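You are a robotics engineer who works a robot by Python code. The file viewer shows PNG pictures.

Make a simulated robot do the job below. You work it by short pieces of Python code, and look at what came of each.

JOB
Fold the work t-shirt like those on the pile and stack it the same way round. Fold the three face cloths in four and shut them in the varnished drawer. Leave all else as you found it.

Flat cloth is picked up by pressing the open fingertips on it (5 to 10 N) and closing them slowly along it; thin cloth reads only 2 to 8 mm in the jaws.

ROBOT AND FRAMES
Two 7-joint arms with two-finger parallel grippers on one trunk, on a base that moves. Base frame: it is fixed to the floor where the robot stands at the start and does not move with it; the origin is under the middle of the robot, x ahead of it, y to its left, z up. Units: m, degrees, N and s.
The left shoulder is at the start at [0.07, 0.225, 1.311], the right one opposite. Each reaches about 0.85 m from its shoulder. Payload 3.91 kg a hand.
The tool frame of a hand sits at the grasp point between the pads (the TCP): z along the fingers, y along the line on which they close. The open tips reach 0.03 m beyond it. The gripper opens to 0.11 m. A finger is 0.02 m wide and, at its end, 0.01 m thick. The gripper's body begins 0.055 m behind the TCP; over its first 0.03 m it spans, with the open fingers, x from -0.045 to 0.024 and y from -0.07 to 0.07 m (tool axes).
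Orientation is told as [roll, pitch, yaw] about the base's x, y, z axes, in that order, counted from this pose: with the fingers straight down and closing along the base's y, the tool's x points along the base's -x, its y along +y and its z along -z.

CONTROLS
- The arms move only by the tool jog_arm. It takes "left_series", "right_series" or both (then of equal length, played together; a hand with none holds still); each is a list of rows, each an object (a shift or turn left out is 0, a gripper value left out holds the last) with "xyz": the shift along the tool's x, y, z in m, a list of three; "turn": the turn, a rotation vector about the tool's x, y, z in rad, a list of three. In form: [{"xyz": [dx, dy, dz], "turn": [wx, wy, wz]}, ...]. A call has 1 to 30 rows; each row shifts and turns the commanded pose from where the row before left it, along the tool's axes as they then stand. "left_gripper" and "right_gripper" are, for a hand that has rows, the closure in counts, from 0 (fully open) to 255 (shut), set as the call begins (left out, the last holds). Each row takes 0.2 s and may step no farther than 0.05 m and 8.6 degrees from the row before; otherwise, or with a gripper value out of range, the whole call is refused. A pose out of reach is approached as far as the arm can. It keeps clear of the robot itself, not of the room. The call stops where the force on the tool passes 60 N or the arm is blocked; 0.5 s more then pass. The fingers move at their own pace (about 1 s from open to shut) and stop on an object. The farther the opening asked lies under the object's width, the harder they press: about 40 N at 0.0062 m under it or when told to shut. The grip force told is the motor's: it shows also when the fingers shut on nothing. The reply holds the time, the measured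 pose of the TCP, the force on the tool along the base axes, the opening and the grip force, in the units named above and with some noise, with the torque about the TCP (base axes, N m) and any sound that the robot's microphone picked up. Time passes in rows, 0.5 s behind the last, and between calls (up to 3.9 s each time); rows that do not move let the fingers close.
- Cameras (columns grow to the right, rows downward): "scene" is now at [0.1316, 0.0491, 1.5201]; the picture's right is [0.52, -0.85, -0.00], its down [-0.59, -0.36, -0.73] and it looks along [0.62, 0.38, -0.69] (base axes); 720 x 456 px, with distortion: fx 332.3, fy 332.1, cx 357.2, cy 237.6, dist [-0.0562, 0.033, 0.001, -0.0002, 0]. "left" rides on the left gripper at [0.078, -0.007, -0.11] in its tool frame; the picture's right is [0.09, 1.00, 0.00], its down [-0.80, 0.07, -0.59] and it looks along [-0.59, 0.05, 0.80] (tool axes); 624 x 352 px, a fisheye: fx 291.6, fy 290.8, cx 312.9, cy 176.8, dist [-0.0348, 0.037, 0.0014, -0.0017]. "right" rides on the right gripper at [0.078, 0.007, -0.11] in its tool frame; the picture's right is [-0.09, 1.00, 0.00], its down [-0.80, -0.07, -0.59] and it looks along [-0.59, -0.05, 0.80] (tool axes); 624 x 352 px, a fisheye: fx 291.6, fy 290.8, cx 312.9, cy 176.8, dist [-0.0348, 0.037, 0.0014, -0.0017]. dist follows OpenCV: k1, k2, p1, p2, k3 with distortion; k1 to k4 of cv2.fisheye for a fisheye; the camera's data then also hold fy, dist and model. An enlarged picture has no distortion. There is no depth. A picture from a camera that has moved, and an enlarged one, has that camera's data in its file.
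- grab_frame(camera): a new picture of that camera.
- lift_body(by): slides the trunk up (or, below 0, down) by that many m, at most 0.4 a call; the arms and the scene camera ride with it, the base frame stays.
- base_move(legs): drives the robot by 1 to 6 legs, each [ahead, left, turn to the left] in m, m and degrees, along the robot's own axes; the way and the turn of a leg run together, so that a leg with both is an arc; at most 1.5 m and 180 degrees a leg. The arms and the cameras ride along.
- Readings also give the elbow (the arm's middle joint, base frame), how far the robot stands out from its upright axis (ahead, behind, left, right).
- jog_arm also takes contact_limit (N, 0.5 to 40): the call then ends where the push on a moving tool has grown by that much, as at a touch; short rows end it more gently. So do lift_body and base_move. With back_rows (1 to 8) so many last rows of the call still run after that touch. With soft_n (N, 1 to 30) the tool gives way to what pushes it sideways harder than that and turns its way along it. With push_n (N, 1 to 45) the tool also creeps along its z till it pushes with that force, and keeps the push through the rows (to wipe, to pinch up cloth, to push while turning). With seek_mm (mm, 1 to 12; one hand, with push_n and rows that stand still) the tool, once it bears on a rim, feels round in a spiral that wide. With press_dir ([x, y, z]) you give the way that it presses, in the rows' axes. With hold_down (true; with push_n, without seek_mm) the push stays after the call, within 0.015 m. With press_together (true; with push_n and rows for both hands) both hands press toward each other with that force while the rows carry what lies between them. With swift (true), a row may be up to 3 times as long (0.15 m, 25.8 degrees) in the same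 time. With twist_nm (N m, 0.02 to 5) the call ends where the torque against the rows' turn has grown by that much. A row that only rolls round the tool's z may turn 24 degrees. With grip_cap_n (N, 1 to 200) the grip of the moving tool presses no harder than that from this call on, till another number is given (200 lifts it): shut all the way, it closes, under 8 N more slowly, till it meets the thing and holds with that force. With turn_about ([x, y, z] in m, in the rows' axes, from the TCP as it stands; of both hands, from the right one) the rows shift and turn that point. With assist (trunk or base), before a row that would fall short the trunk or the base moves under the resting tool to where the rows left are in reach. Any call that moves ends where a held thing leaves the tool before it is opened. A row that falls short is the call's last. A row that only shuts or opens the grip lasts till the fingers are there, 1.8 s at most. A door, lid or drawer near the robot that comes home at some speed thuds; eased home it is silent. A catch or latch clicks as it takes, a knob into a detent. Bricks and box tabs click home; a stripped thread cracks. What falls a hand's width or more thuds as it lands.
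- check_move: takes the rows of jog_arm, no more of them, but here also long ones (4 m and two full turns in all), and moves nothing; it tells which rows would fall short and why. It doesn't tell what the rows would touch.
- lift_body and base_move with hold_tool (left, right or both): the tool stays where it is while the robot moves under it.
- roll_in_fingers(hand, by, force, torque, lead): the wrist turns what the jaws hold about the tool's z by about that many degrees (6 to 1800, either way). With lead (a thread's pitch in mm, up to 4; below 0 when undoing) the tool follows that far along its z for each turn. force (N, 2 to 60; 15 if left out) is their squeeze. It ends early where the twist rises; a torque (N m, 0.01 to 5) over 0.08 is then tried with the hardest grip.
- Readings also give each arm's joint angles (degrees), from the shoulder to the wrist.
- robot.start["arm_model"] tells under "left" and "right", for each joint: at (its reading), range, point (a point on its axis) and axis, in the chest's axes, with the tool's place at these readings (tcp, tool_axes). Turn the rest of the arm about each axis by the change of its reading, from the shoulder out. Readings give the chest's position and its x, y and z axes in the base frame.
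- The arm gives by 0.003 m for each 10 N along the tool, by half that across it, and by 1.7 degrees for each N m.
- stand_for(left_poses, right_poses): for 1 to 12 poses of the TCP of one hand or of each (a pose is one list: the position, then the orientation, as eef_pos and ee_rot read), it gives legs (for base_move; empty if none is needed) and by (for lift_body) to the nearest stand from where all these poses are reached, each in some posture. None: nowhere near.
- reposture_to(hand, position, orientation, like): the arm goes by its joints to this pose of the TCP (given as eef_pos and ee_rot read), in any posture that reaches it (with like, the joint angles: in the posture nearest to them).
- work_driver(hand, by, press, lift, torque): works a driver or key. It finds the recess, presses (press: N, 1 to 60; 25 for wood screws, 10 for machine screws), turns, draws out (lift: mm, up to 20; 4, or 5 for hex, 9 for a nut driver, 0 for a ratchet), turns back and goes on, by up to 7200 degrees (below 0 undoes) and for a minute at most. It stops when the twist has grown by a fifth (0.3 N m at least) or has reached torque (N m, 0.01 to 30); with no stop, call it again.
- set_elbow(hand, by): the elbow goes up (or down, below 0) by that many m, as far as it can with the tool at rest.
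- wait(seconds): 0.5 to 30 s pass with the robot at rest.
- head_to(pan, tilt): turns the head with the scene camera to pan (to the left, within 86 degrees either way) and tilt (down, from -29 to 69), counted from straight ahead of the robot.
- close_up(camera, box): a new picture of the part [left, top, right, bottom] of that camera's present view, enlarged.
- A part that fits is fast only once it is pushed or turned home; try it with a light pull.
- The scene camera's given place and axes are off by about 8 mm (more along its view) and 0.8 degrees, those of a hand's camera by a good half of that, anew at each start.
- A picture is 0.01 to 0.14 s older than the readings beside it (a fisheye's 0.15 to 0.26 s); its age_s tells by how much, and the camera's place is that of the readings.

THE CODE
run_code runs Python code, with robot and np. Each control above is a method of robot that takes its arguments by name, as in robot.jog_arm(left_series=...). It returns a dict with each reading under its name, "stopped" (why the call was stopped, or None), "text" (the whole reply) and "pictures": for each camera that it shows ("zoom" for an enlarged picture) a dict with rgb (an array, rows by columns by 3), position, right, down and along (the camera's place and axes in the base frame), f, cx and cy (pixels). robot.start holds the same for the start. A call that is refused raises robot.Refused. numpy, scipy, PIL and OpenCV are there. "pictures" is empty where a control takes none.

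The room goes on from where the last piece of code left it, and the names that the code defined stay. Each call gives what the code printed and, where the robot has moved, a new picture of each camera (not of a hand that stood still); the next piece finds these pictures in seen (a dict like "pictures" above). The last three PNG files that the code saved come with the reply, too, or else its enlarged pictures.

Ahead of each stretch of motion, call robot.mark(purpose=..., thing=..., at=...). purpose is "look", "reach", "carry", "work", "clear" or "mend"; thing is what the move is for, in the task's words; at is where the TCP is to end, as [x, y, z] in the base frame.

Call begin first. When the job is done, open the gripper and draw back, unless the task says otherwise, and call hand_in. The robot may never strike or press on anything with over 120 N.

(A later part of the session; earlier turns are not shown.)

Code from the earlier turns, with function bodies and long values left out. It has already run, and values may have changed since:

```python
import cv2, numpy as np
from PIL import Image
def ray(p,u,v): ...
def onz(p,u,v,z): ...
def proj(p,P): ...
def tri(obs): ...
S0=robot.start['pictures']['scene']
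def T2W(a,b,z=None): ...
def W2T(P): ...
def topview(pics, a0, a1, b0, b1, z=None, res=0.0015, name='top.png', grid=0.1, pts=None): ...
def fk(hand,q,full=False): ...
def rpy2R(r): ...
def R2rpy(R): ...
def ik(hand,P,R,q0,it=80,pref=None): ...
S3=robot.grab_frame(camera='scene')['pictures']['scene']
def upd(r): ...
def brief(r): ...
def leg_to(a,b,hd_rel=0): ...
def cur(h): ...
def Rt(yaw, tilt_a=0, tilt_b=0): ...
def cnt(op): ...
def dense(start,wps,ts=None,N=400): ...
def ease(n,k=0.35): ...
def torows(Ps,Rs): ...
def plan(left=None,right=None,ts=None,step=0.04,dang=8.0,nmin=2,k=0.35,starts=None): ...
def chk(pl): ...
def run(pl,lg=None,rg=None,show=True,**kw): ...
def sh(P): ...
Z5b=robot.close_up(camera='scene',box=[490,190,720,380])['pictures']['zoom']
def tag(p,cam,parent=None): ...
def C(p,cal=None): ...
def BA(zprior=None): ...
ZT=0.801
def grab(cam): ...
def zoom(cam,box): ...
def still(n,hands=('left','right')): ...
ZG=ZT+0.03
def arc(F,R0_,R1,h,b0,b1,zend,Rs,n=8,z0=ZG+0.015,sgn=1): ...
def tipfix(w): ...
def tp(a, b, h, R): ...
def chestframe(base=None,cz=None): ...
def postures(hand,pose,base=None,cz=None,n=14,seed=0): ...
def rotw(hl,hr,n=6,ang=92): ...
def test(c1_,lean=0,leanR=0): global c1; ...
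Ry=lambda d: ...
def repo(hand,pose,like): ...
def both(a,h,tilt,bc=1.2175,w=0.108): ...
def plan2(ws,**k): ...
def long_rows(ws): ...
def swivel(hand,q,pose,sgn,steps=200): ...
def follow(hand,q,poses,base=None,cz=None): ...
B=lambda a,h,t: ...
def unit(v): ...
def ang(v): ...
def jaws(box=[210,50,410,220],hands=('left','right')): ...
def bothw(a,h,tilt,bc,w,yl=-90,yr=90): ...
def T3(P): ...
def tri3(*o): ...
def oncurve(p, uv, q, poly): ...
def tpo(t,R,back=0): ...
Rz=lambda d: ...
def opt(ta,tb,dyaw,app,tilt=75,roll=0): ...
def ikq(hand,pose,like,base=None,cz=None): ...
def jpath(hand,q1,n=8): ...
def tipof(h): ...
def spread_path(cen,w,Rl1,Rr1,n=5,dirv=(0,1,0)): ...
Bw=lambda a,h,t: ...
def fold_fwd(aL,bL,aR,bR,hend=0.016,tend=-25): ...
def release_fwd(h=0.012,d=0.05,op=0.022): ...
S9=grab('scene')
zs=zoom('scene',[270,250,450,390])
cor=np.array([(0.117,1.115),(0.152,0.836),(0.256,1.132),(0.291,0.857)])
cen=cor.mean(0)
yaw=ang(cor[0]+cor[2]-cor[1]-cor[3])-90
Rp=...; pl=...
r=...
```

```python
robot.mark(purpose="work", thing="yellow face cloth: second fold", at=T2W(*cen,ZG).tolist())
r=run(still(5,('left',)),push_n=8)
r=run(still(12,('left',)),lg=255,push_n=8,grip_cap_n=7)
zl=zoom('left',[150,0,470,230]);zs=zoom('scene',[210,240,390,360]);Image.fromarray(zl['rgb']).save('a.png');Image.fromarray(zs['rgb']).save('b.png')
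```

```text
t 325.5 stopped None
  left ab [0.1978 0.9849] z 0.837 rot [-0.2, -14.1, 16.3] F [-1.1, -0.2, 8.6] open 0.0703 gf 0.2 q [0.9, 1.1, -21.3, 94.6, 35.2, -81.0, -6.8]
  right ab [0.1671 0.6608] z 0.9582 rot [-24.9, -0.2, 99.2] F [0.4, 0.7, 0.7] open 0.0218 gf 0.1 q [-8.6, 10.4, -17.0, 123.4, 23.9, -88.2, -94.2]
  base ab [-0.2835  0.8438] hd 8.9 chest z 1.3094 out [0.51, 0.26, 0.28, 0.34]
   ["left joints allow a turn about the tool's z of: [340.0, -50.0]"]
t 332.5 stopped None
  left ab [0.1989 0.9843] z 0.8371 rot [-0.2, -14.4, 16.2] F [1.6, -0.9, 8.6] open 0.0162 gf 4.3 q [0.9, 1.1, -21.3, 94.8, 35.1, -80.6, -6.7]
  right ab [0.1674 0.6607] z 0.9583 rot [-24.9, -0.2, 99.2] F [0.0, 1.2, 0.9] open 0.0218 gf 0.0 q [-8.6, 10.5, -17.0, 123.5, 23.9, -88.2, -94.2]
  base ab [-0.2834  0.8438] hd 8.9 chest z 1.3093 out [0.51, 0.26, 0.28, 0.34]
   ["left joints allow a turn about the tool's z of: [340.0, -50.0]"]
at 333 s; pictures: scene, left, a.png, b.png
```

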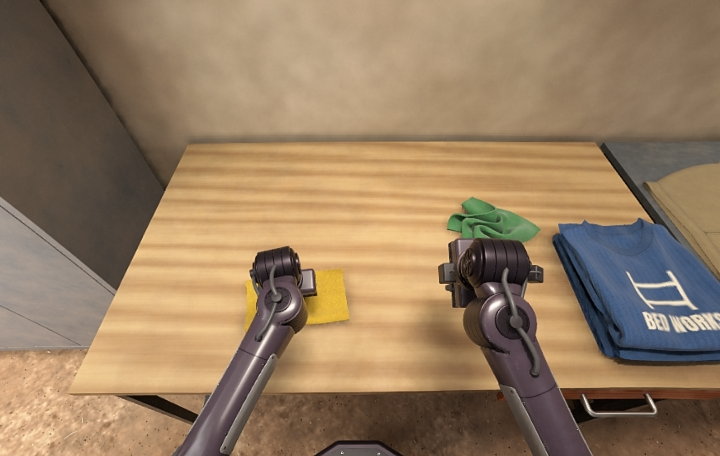

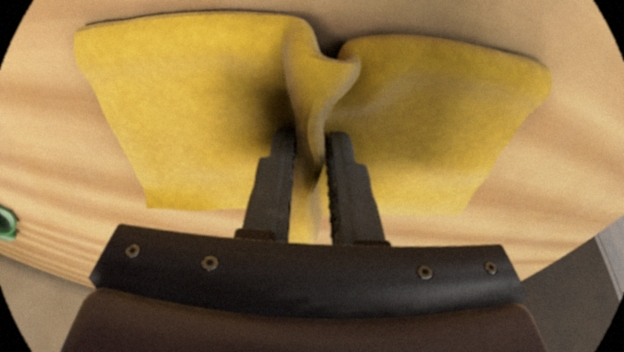

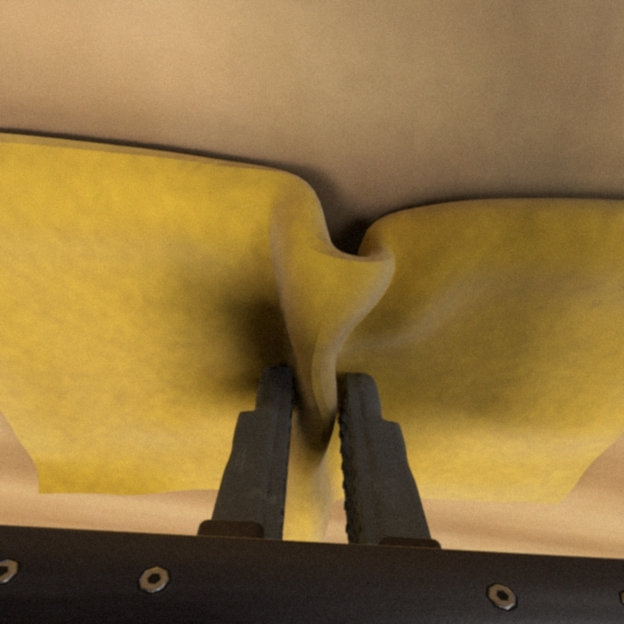

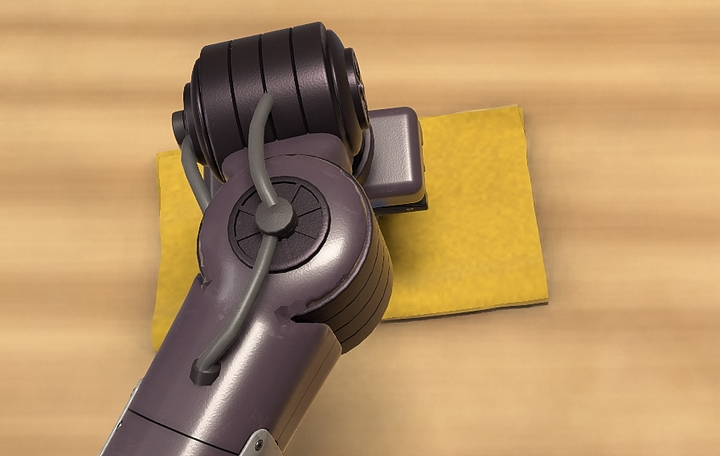

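```python
pl=plan(left=[tp(cen[0],cen[1],0.07,Rp),tp(cen[0],cen[1],0.135,Rt(yaw)@Ry(-20)),tp(cen[0],cen[1]+0.01,0.17,Rt(-90,tilt_a=22))],ts=[0.25,0.5,1],step=0.02,k=0.3)
pl={k:[dict(xyz=[0,0,0])]*2+v for k,v in pl.items()}
r=robot.check_move(**pl);print(len(pl['left_series']),r['text'])
if 'every row is in reach' in r['text']:
    r=run(pl,lg=255,grip_cap_n=25)
    zl=zoom('left',[150,0,470,230]);zr=zoom('right',[150,130,470,260]);Image.fromarray(zl['rgb']).save('a.png');Image.fromarray(zr['rgb']).save('b.png')
```

```text
Traceback (most recent call last):
  File "code91", line 3, in <module>
    r=robot.check_move(**pl);print(len(pl['left_series']),r['text'])
Refused: the rows must be a list of 1 to 30 entries
at 333 s; pictures: none, as the robot has not moved
```

```python
pl=plan(left=[tp(cen[0],cen[1],0.07,Rp),tp(cen[0],cen[1],0.135,Rt(yaw-8)@Ry(-20)),tp(cen[0],cen[1]+0.01,0.17,Rt(-90,tilt_a=22))],ts=[0.2,0.4,1],step=0.025,k=0.1)
pl={k:[dict(xyz=[0,0,0])]*2+v for k,v in pl.items()}
r=robot.check_move(**pl);print(len(pl['left_series']),r['text'])
if 'every row is in reach' in r['text']:
    r=run(pl,lg=255,grip_cap_n=25)
    zl=zoom('left',[150,0,470,230]);zs=zoom('scene',[200,220,380,360]);Image.fromarray(zl['rgb']).save('a.png');Image.fromarray(zs['rgb']).save('b.png')
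```

```text
23 every row is in reach
t 339.7 stopped None
  left ab [0.1935 0.9957] z 0.9944 rot [21.4, 0.3, -80.9] F [1.1, -2.9, -1.4] open 0.0076 gf 27.4 q [91.3, 44.4, -104.1, 115.6, -70.2, -25.2, 68.7]
  right ab [0.1677 0.6616] z 0.9582 rot [-24.9, -0.2, 99.2] F [-0.9, 1.5, 1.1] open 0.0218 gf 0.0 q [-8.7, 10.7, -17.1, 123.8, 24.0, -88.3, -94.1]
  base ab [-0.2834  0.8438] hd 8.9 chest z 1.3087 out [0.51, 0.26, 0.49, 0.34]
   ["left joints allow a turn about the tool's z of: [250.0, -110.0]"]
at 340 s; pictures: scene, left, a.png, b.png
```

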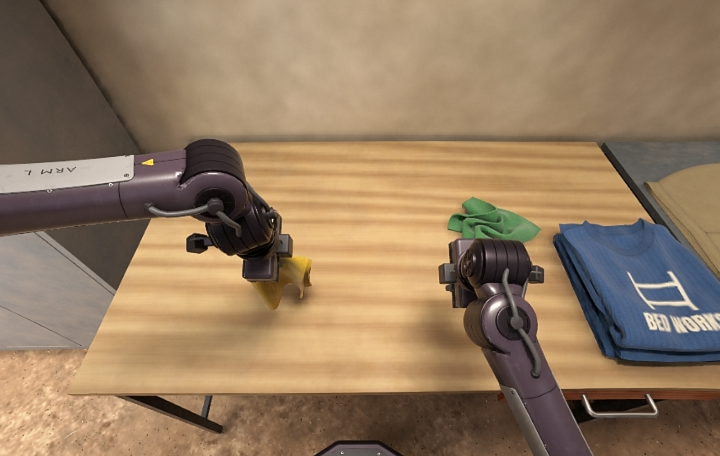

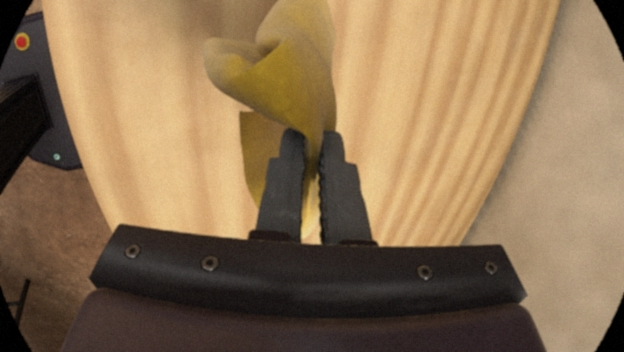

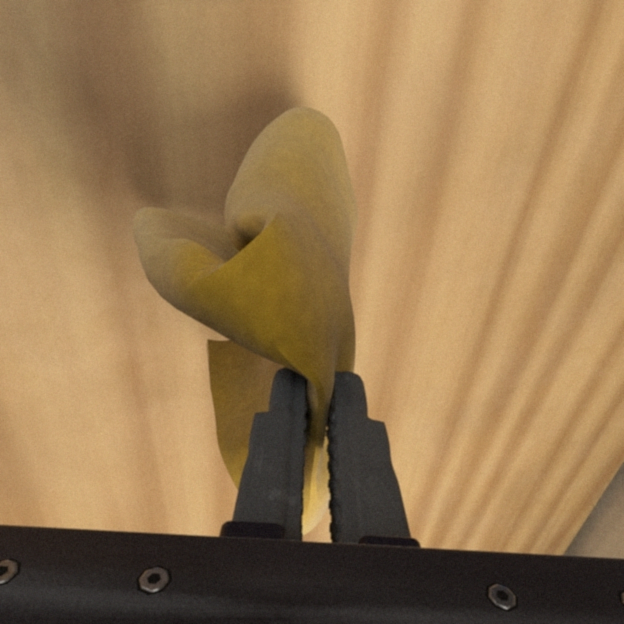

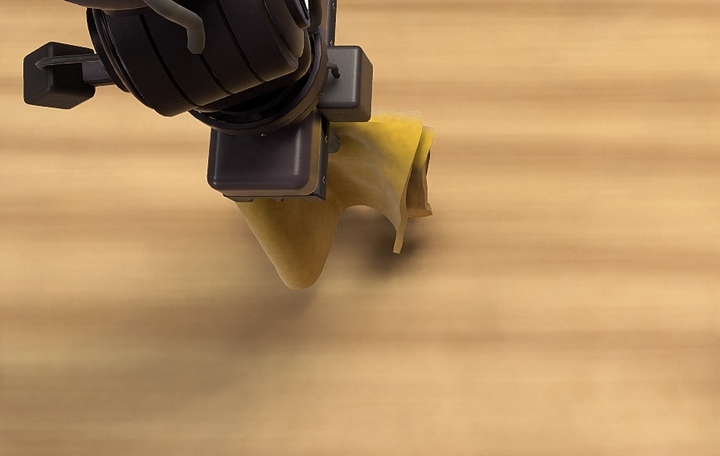

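```python
robot.mark(purpose="work", thing="yellow face cloth: lay the second fold flat", at=T2W(0.06,1.0,ZG+0.01).tolist())
Lp=lambda a,h,t,b=1.0:tp(a,b,h,Rt(-90,tilt_a=t))
pl=plan(left=[Lp(0.225,0.145,25),Lp(0.20,0.115,30),Lp(0.15,0.08,36),Lp(0.10,0.045,42),Lp(0.06,0.024,45)],step=0.016,k=0.3)
r=robot.check_move(**pl);print(len(pl['left_series']),r['text'])
if 'every row is in reach' in r['text']:
    r=run(pl)
    zl=zoom('left',[200,0,520,230]);zs=zoom('scene',[200,270,380,400]);Image.fromarray(zl['rgb']).save('a.png');Image.fromarray(zs['rgb']).save('b.png')
```

```text
21 every row is in reach
t 345.4 stopped None
  left ab [0.0392 1.0006] z 0.8456 rot [45.1, -0.3, -81.3] F [2.1, -1.6, -3.5] open 0.0073 gf 27.3 q [55.4, 37.5, -146.9, 117.1, 80.1, -65.4, -32.6]
  right ab [0.1675 0.6616] z 0.958 rot [-24.9, -0.2, 99.2] F [-1.1, 1.5, 1.1] open 0.0218 gf 0.0 q [-8.6, 10.6, -17.1, 123.6, 24.0, -88.3, -94.2]
  base ab [-0.2834  0.8438] hd 8.9 chest z 1.3087 out [0.48, 0.26, 0.48, 0.34]
   ["left joints allow a turn about the tool's z of: [140.0, -230.0]"]
at 346 s; pictures: scene, left, a.png, b.png
```

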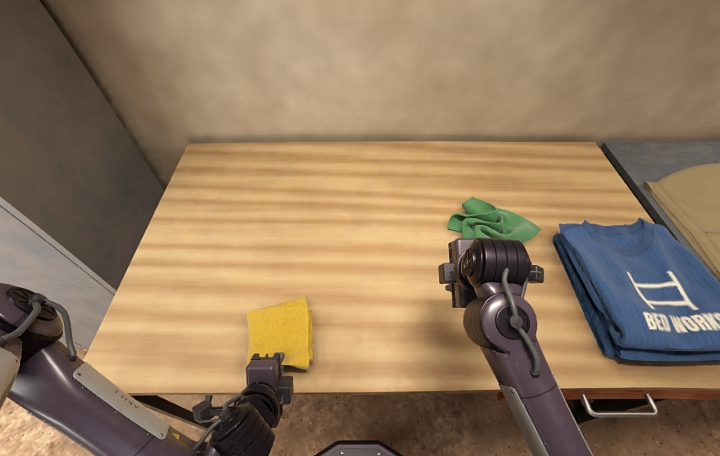

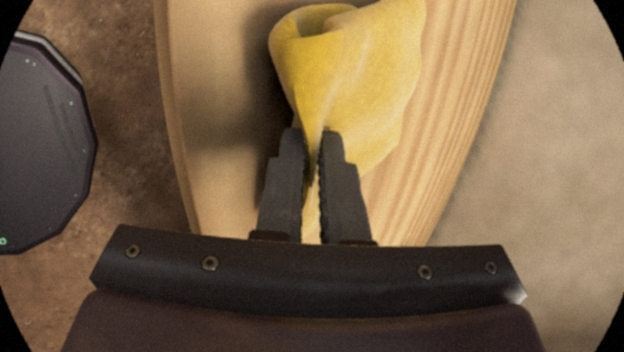

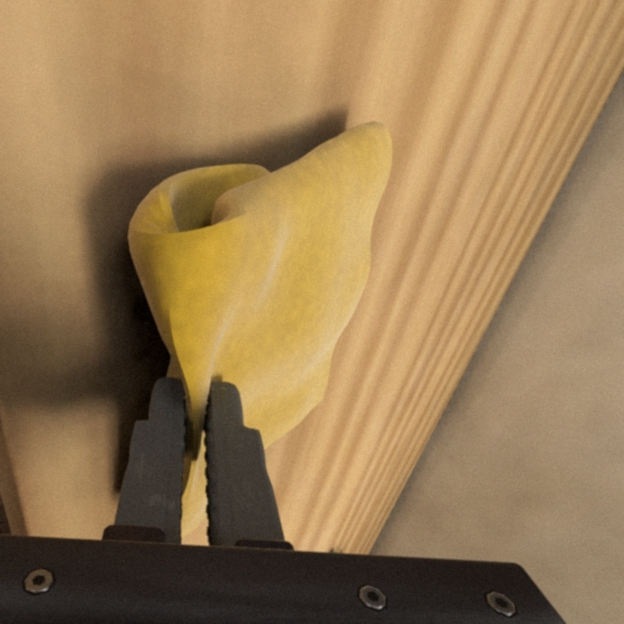

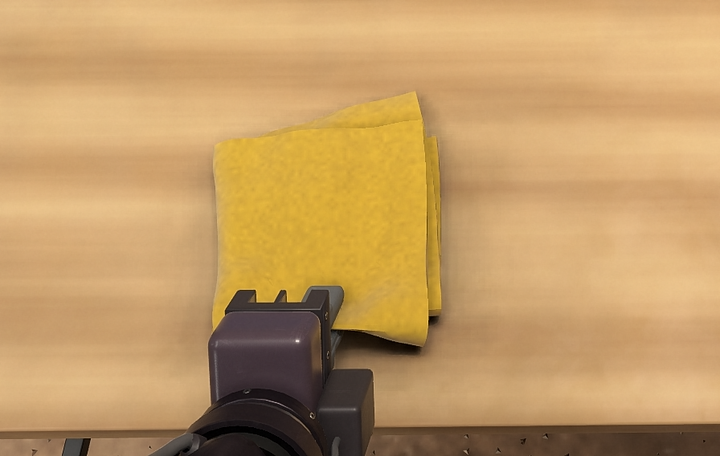

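```python
zs=zoom('scene',[235,285,330,380]);zl=zoom('left',[250,0,440,120])
topview([zs],0.0,0.24,0.89,1.12,z=0.81,res=0.0004,name='a.png',grid=0.02);Image.fromarray(zl['rgb']).save('b.png')
```

```text
at 346 s; pictures: a.png, b.png
```

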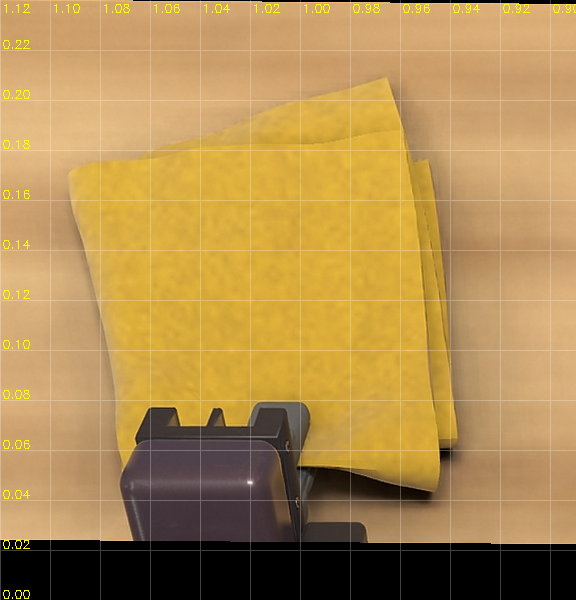

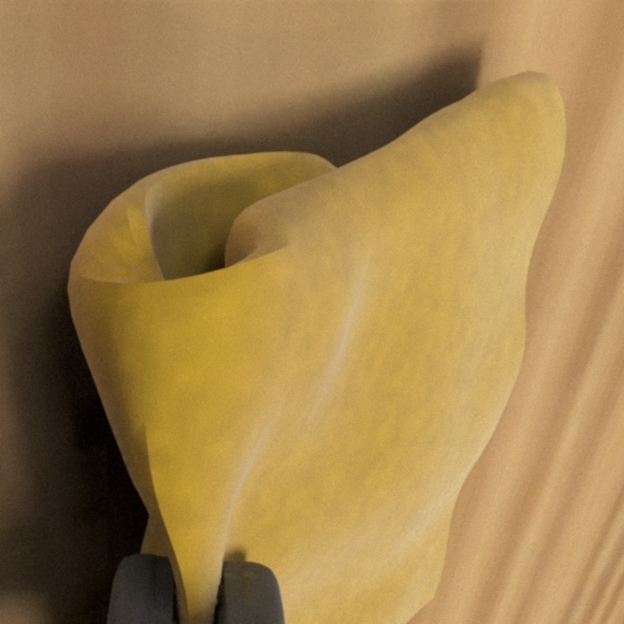

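```python
robot.mark(purpose="mend", thing="yellow face cloth: set its fold over the edge for a two-hand grip", at=T2W(-0.025,1.0,ZT+0.04).tolist())
r=robot.base_move(legs=[[-0.062,0,0]]);brief(r)
print(tipof('left'))
r=run(still(4,('left',)),lg=cnt(0.045),show=False)
r=robot.base_move(legs=[leg_to(-0.50,0.84)]);brief(r)
S9=grab('scene');zs=zoom('scene',[230,220,340,320]);topview([zs],-0.08,0.2,0.87,1.14,z=0.81,res=0.0005,name='a.png',grid=0.02);
zl=zoom('left',[200,0,520,230]);Image.fromarray(zl['rgb']).save('b.png')
```

```text
t 347.1 stopped None
  left ab [-0.0232  0.9997] z 0.8459 rot [45.2, -0.3, -81.4] F [0.9, 0.2, -2.6] open 0.0073 gf 26.8 q [55.4, 37.5, -146.8, 117.1, 80.0, -65.5, -32.5]
  right ab [0.1043 0.6608] z 0.9585 rot [-24.9, -0.2, 99.1] F [-2.4, 1.6, 1.0] open 0.0218 gf 0.0 q [-8.6, 10.6, -17.1, 123.6, 24.0, -88.3, -94.2]
  base ab [-0.3427  0.8415] hd 8.9 chest z 1.3088 out [0.48, 0.26, 0.48, 0.34]
[-0.0019  0.9994  0.0238]
t 351.2 stopped None
  left ab [-0.1838  0.9986] z 0.846 rot [45.0, -0.4, -81.5] F [1.9, 0.2, -2.6] open 0.0446 gf 0.2 q [55.4, 37.6, -146.9, 117.3, 80.0, -65.4, -32.5]
  right ab [-0.0557  0.6591] z 0.9583 rot [-24.9, -0.2, 99.0] F [-1.6, -0.3, 1.5] open 0.0218 gf 0.1 q [-8.6, 10.6, -17.1, 123.6, 24.0, -88.3, -94.2]
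  base ab [-0.5031  0.8422] hd 8.7 chest z 1.3088 out [0.48, 0.26, 0.48, 0.34]
at 351 s; pictures: scene, right, left, a.png, b.png
```

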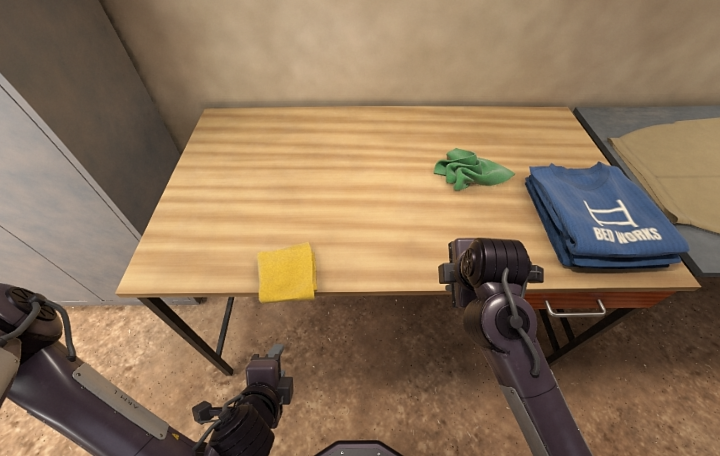

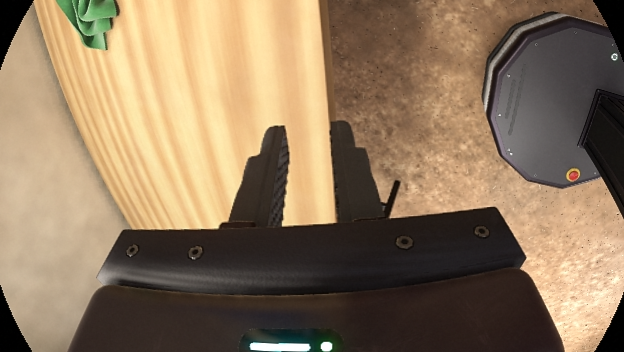

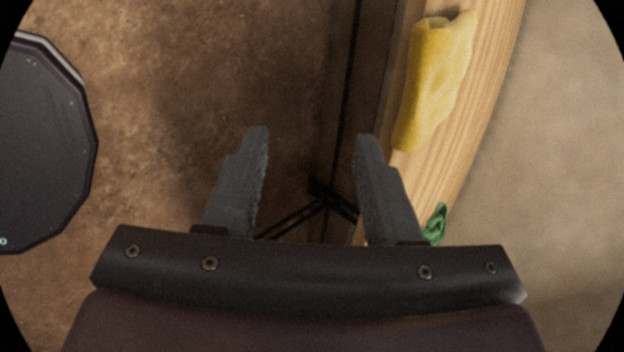

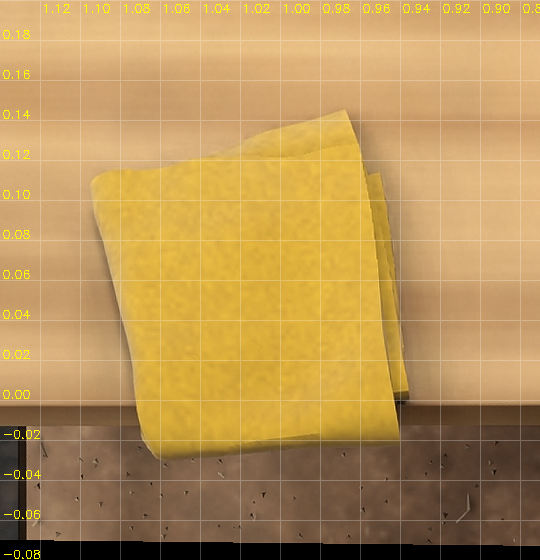

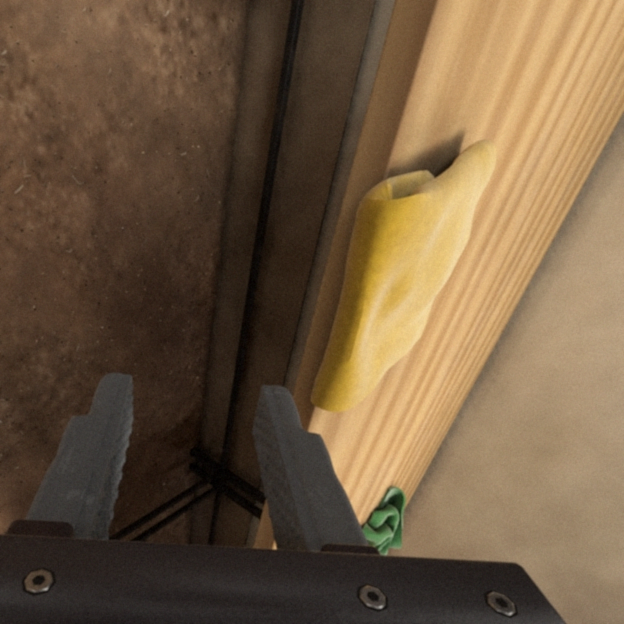

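```python
zd=zoom('scene',[500,270,700,350]);
topview([zd],-0.12,0.05,-0.02,0.62,z=0.73,res=0.0007,name='a.png',grid=0.05);Image.fromarray(zd['rgb']).save('b.png')
zy2=zoom('scene',[245,230,330,310]);Image.fromarray(zy2['rgb']).save('c.png')
```

```text
at 351 s; pictures: a.png, b.png, c.png
```

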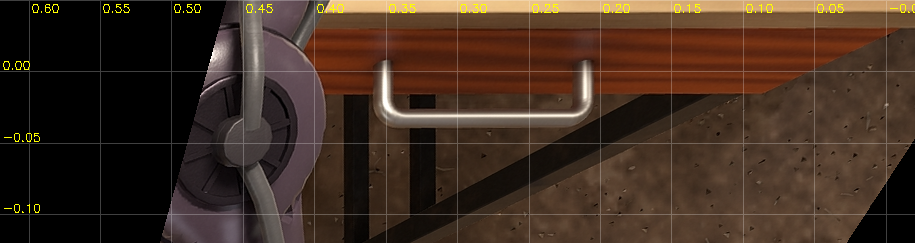

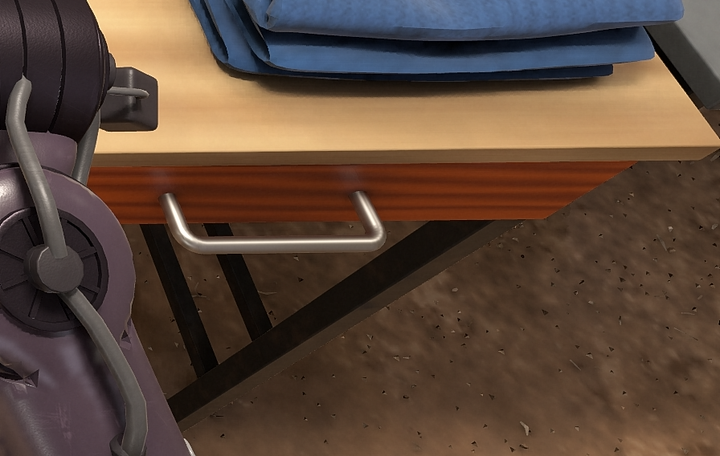

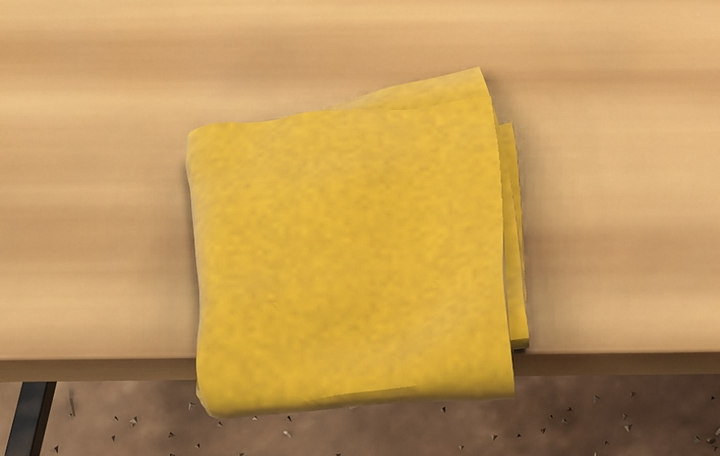

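```python
tri3((zd,193,246),(C(S0),281,240),(C(S3),108,142));tri3((zd,377,244),(C(S0),316,251),(C(S3),159,134))
tri3((zd,165,196),(C(S0),285,233));tri3((zd,357,195),(C(S0),322,244))
print('front bottom right');tri3((zd,545,218),(C(S0),368,266))
print('front bottom left');tri3((C(S0),247,231),(C(S3),59,150),(Z5b if False else C(Z5b),355,440))
```

```text
[-0.0329  0.3484 -0.0668] err [0.0023 0.0028 0.003 ]
   [-0.0299  0.2136 -0.0705] err [0.0036 0.0013 0.0049]
   [ 0.0055  0.3532 -0.0706] err [0.0001 0.0001]
   [ 0.0061  0.2108 -0.0726] err [0.0005 0.0005]
front bottom right
   [ 0.0047  0.0446 -0.112 ] err [0.0005 0.0005]
front bottom left
   [ 0.0039  0.5243 -0.1144] err [0.0031 0.0029 0.0003]
at 351 s; pictures: none, as the robot has not moved
```

```python
robot.mark(purpose="reach", thing="handle of the varnished drawer", at=T2W(-0.05,0.281,ZT-0.065).tolist())
r=upd(robot.base_move(legs=[leg_to(-0.62,0.50)]))
RH=Rt(90,tilt_a=72);bar=T2W(-0.033,0.281,ZT-0.070);zH=RH[:,2]
gH=(bar-0.014*zH,RH)   # bar 14 mm beyond the TCP, 16 mm behind the tips
pl=plan(right=[(gH[0]-0.09*zH+[0,0,0.04],Rt(90,tilt_a=62)),(gH[0]-0.05*zH,RH)],step=0.04,k=0.5)
r=robot.check_move(right_series=pl['right_series']+[dict(xyz=[0,0,0.05])]);print(len(pl['right_series']),r['text'])
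if 'every row is in reach' in r['text']:
    r=run(pl,rg=cnt(0.04))
    zs=zoom('scene',[380,240,520,340]);zr=zoom('right',[200,30,420,230]);Image.fromarray(zs['rgb']).save('a.png');Image.fromarray(zr['rgb']).save('b.png')
    print(proj(zr,[T2W(-0.033,b,ZT-0.07) for b in(0.22,0.281,0.34)]))
```

```text
10 every row is in reach
t 356.5 stopped None
  left ab [-0.3016  0.6642] z 0.846 rot [45.0, -0.3, -81.3] F [0.6, 0.2, -4.4] open 0.0446 gf 0.1 q [55.4, 37.6, -146.9, 117.2, 80.1, -65.4, -32.6]
  right ab [-0.0938  0.2811] z 0.7512 rot [-71.9, -0.1, 98.9] F [-2.9, -1.2, 3.8] open 0.0399 gf 0.0 q [-8.3, -3.8, 6.2, 68.2, -5.7, 12.1, -95.9]
  base ab [-0.6244  0.5056] hd 8.9 chest z 1.3092 out [0.57, 0.26, 0.48, 0.33]
   ["right joints allow a turn about the tool's z of: [30.0, -180.0]"]
[[289.3405  25.4285]
 [316.3988 293.4854]
 [334.1651 469.4901]]
at 356 s; pictures: scene, right, left, a.png, b.png
```

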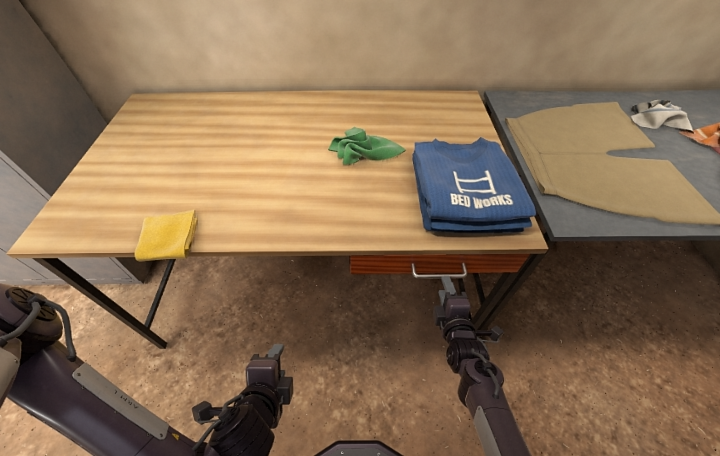

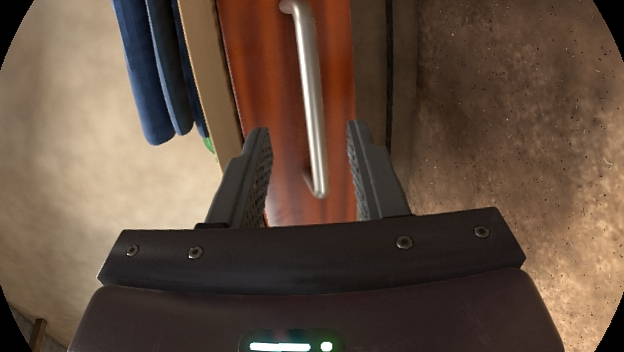

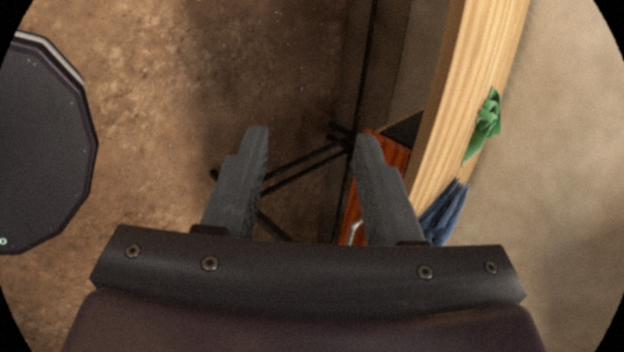

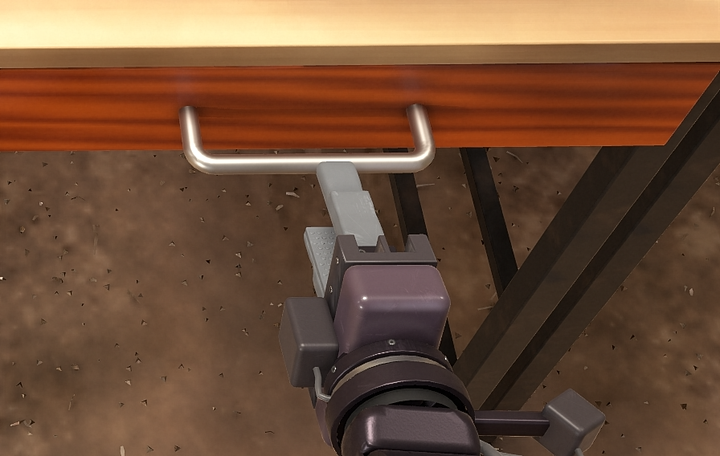

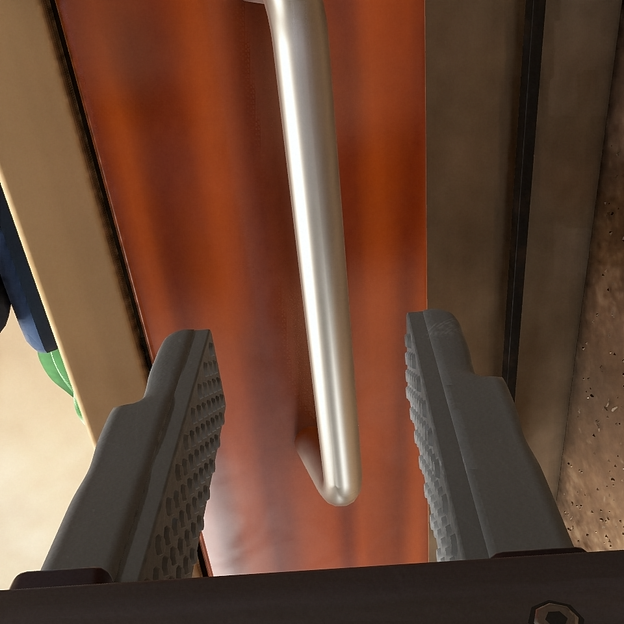

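```python
r=run(plan(right=[(gH[0]+[0,0,-0.001],RH)],step=0.018,k=0.6),show=False)
r=run(still(5,('right',)),rg=255,grip_cap_n=45)
robot.mark(purpose="work", thing="varnished drawer: pull it open", at=T2W(-0.31,0.281,ZT-0.066).tolist())
P0,R0h=cur('right');uA=T2W(1,0,0)-T2W(0,0,0)
r=run(plan(right=[(P0-0.17*uA,R0h)],step=0.016,k=0.6),soft_n=6)
zs=zoom('scene',[320,230,580,400])
```

```text
t 360.0 stopped None
  left ab [-0.3014  0.6641] z 0.8458 rot [45.0, -0.3, -81.3] F [0.4, 0.6, -4.2] open 0.0446 gf 0.0 q [55.4, 37.5, -146.9, 117.2, 80.3, -65.4, -32.7]
  right ab [-0.0461  0.2815] z 0.7328 rot [-71.9, 0.3, 98.9] F [-5.2, -0.2, 1.2] open 0.0116 gf 39.8 q [3.2, -2.6, 5.4, 52.9, -4.3, 15.9, -95.8]
  base ab [-0.6244  0.5056] hd 8.9 chest z 1.3091 out [0.61, 0.26, 0.48, 0.33]
   ["right joints allow a turn about the tool's z of: [50.0, -200.0]"]
t 363.8 stopped None
  left ab [-0.3011  0.6638] z 0.8457 rot [45.0, -0.3, -81.3] F [0.5, 0.4, -4.5] open 0.0446 gf 0.1 q [55.4, 37.5, -147.0, 117.2, 80.3, -65.4, -32.7]
  right ab [-0.2114  0.281 ] z 0.7329 rot [-71.8, 0.2, 98.9] F [8.0, -0.4, -0.7] open 0.0116 gf 39.5 q [-25.8, -2.7, 3.7, 77.9, -4.3, 19.9, -93.9]
  base ab [-0.6244  0.5056] hd 8.9 chest z 1.3091 out [0.44, 0.26, 0.48, 0.33]
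   ["right joints allow a turn about the tool's z of: [30.0, -140.0]"]
at 364 s; pictures: scene, right, 508_zoom.png
```

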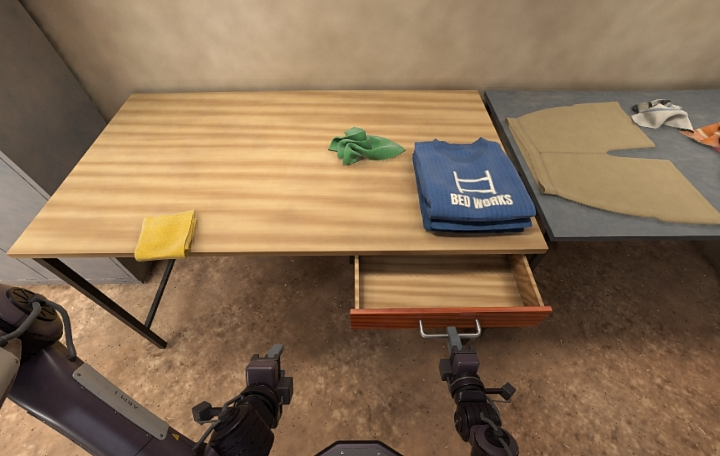

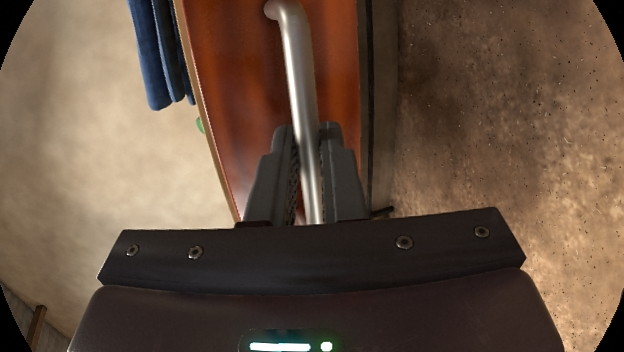

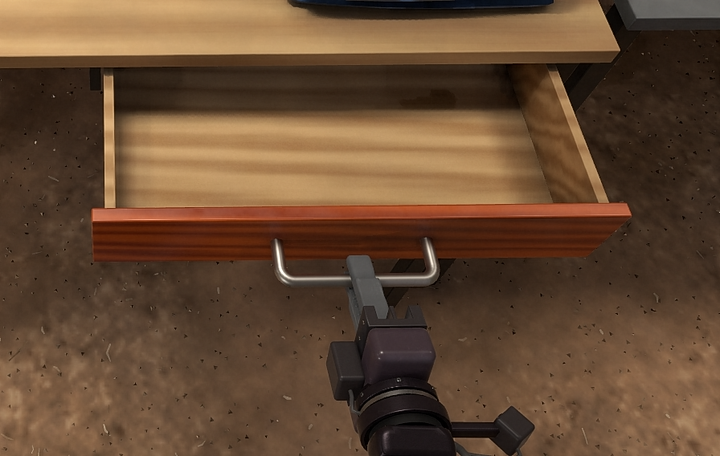

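```python
P0,R0h=cur('right')
pl=plan(right=[(P0-0.125*uA,R0h)],step=0.015,k=0.3);chk(pl)
r=run(pl,contact_limit=14)
S10=grab('scene');zs=zoom('scene',[320,230,600,430])
```

```text
11 rows: every row is in reach
t 369.2 stopped None
  left ab [-0.3014  0.6637] z 0.8458 rot [45.0, -0.3, -81.3] F [0.3, 0.3, -4.5] open 0.0446 gf 0.0 q [55.4, 37.6, -146.9, 117.2, 80.0, -65.4, -32.5]
  right ab [-0.3357  0.2807] z 0.7329 rot [-71.7, 0.2, 99.0] F [5.9, 0.9, -3.5] open 0.0116 gf 40.6 q [-42.7, -2.7, 3.5, 84.3, -5.0, 30.3, -93.7]
  base ab [-0.6244  0.5056] hd 8.9 chest z 1.3091 out [0.36, 0.26, 0.48, 0.33]
   ["right joints allow a turn about the tool's z of: [40.0, -130.0]"]
at 369 s; pictures: scene, right, 514_zoom.png
```

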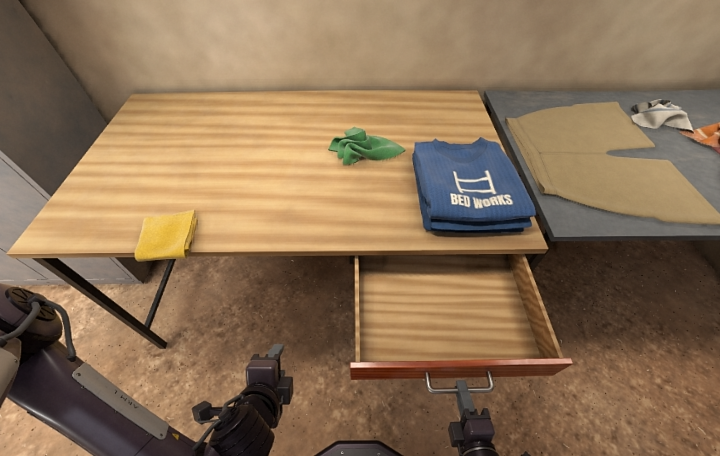

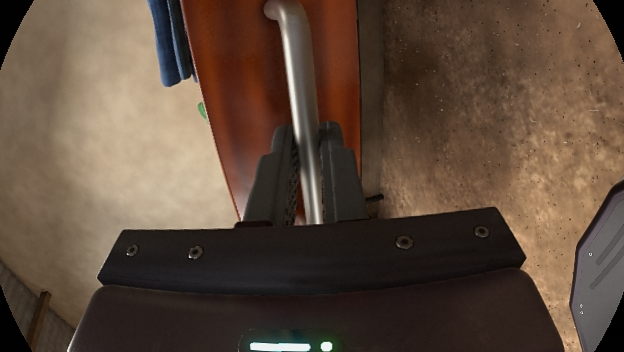

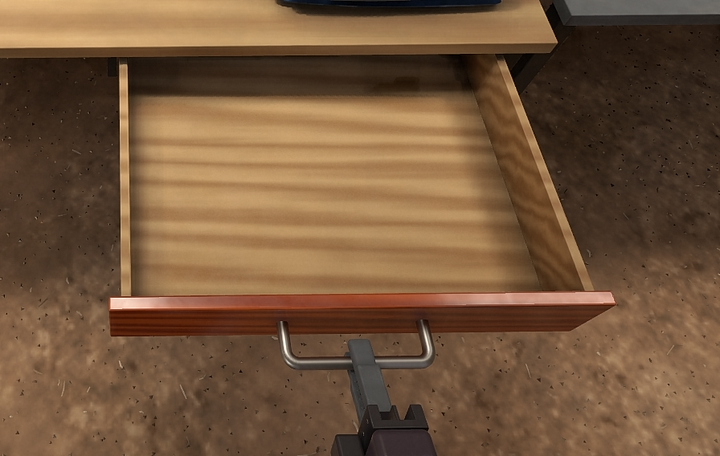

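```python
print('left inner',[W2T(onz(zs,*uv,ZT-0.04)) for uv in[(128,62),(131,293)]])
for h in(-0.03,-0.04,-0.05):print(h,'right top inner',[W2T(onz(zs,*uv,ZT+h)) for uv in[(497,57),(582,290)]],'front top',[W2T(onz(zs,*uv,ZT+h)) for uv in[(110,297),(612,291),(110,309),(615,304)]])
for h in(-0.095,-0.105,-0.115):print(h,'right floor',[W2T(onz(zs,*uv,ZT+h)) for uv in[(476,100),(542,290)]])
P0,R0h=cur('right')
pl=plan(right=[(P0-0.07*uA,R0h)],step=0.015,k=0.3);chk(pl)
r=run(pl,contact_limit=14)
S10=grab('scene');zs=zoom('scene',[320,230,620,440])
```

```text
left inner [array([0.0094, 0.5015]), array([-0.2634,  0.5018])]
-0.03 right top inner [array([0.0056, 0.061 ]), array([-0.2677,  0.0644])] front top [array([-0.27  ,  0.5222]), array([-0.269 ,  0.0357]), array([-0.2812,  0.5222]), array([-0.2812,  0.0379])]
-0.04 right top inner [array([0.0123, 0.0549]), array([-0.2647,  0.0584])] front top [array([-0.267 ,  0.5224]), array([-0.2659,  0.0293]), array([-0.2784,  0.5224]), array([-0.2783,  0.0314])]
-0.05 right top inner [array([0.0191, 0.0488]), array([-0.2617,  0.0523])] front top [array([-0.264 ,  0.5226]), array([-0.2629,  0.0228]), array([-0.2755,  0.5226]), array([-0.2755,  0.025 ])]
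-0.095 right floor [array([-0.0148,  0.0677]), array([-0.2476,  0.0671])]
-0.105 right floor [array([-0.0088,  0.0622]), array([-0.2445,  0.0616])]
-0.115 right floor [array([-0.0029,  0.0566]), array([-0.2415,  0.056 ])]
6 rows: every row is in reach
t 370.8 stopped stopped in row 3 (right hand): the force on the tool changed by as much as was asked; the commanded pose now lies on the row's line, as far along as the tool got
  left ab [-0.3023  0.6635] z 0.8459 rot [45.0, -0.3, -81.4] F [0.5, -1.3, -3.4] open 0.0446 gf 0.1 q [55.4, 37.6, -146.8, 117.2, 79.7, -65.4, -32.3]
  right ab [-0.3465  0.2806] z 0.7329 rot [-71.8, 0.2, 98.9] F [-0.1, 0.5, -1.2] open 0.0116 gf 39.5 q [-43.9, -2.4, 3.3, 84.4, -4.8, 31.4, -93.5]
  base ab [-0.6249  0.5055] hd 8.9 chest z 1.3091 out [0.36, 0.26, 0.48, 0.33]
   ["right joints allow a turn about the tool's z of: [40.0, -130.0]", "stopped in row 3 (right hand): the force on the tool changed by as much as was asked; the commanded pose now lies on the row's line, as far along as the tool got"]
at 371 s; pictures: scene, right, 520_zoom.png
```

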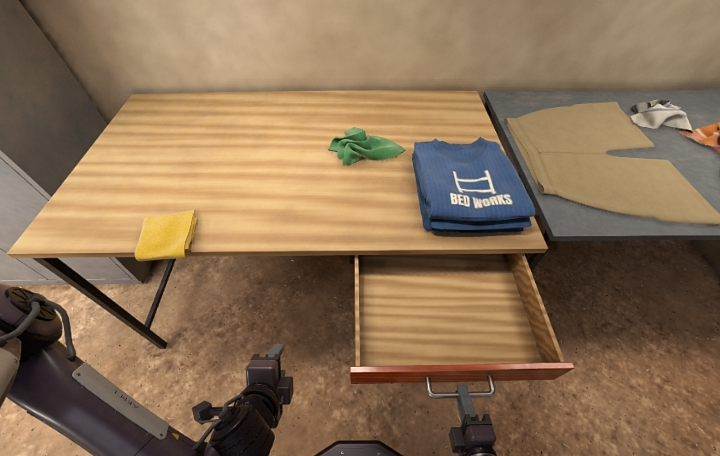

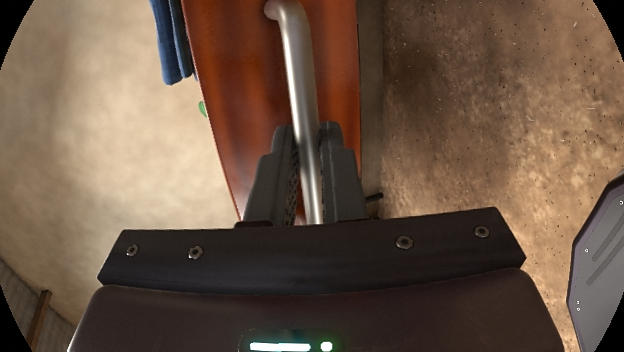

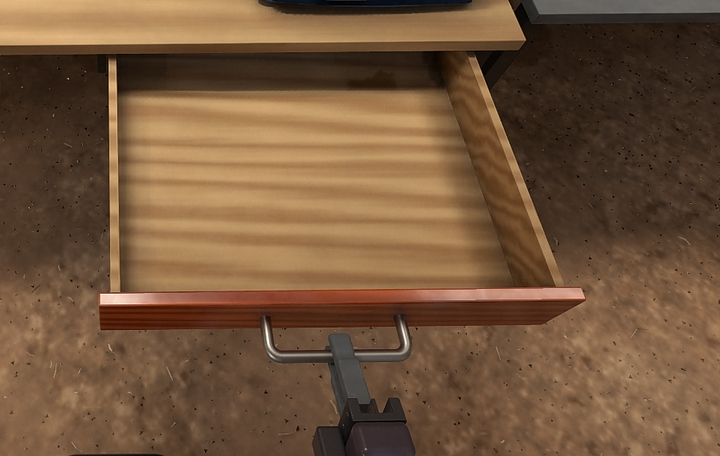

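```python
robot.mark(purpose="clear", thing="handle of the varnished drawer", at=T2W(-0.39,0.30,ZT+0.14).tolist())
r=run(still(2,('right',)),rg=cnt(0.04),show=False)
P0,R0h=cur('right');Pl,Rl=cur('left')
pl=plan(right=[(P0-0.04*zH,R0h),tp(-0.36,0.29,0.04,Rt(90,tilt_a=65)),tp(-0.27,0.31,0.10,Rt(90,tilt_a=65))],left=[tp(-0.26,0.665,0.045,Rt(-80,tilt_a=35)),tp(-0.21,0.64,0.09,Rt(-45,tilt_a=15)),tp(-0.17,0.60,0.10,Rt(-10))],ts=[0.25,0.65,1],step=0.04,k=0.3)
r=robot.check_move(**pl);print(len(pl['left_series']),r['text'])
if 'every row is in reach' in r['text']:
    r=run(pl,lg=cnt(0.08),show=False)
    robot.mark(purpose="mend", thing="yellow face cloth: turn a single corner over the edge", at=T2W(0.06,1.015,ZG+0.012).tolist())
    r=robot.base_move(legs=[leg_to(-0.46,0.97)]);brief(r)
```

```text
17 every row is in reach
t 382.1 stopped None
  left ab [-0.0028  1.0682] z 0.9308 rot [0.2, -0.1, -1.0] F [0.8, -1.9, -0.9] open 0.0795 gf 0.0 q [78.8, 28.6, -96.6, 94.5, -78.8, -11.0, 145.6]
  right ab [-0.1303  0.778 ] z 0.9139 rot [-65.1, -0.2, 99.1] F [-2.6, -0.8, 3.7] open 0.0406 gf 0.1 q [-40.1, 43.0, -40.5, 126.6, 51.1, -12.1, -74.2]
  base ab [-0.4554  0.974 ] hd 8.8 chest z 1.3092 out [0.52, 0.26, 0.42, 0.5]
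at 382 s; pictures: scene, right, left
```

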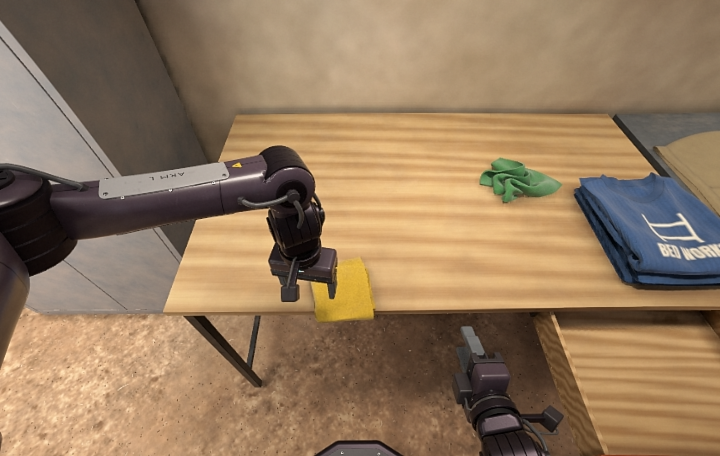

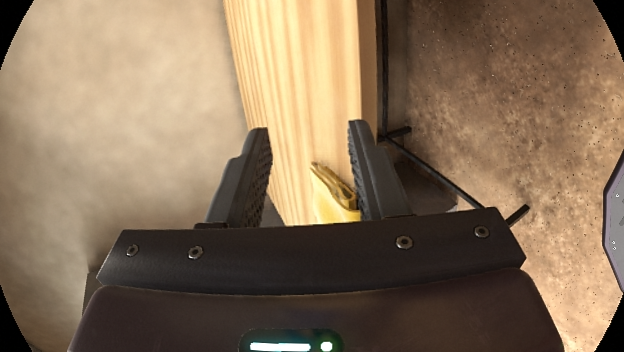

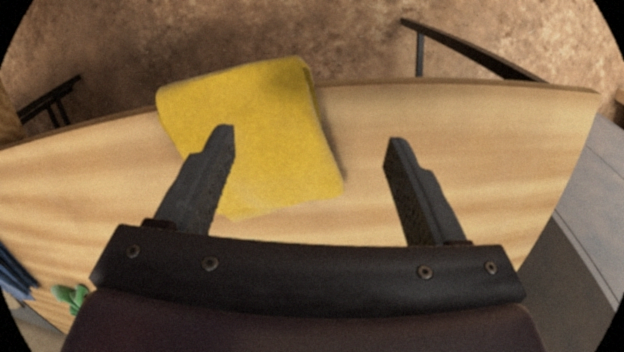

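```python
zr=zoom('right',[290,145,380,235]);Image.fromarray(zr['rgb']).save('a.png')
cc=np.array([0.058,1.012])
app=[tp(*cc,0.06,Rt(-10)),tp(*cc,0.02,Rt(-10))]
turn=[tp(0.058+(0.075-0.058)*t+0.025*np.sin(np.pi*t),1.012-0.012*t,0.012,Rt(-10-150*t)) for t in np.arange(1,7)/6]
p1=plan(left=app,step=0.035,k=0.5);p2=plan(left=turn,ts=np.arange(1,7)/6,starts={'left':app[-1]},k=0,dang=8.3)
chk({'left_series':p1['left_series']+p2['left_series']})
```

```text
25 rows: every row is in reach
at 382 s; pictures: scene, a.png
```

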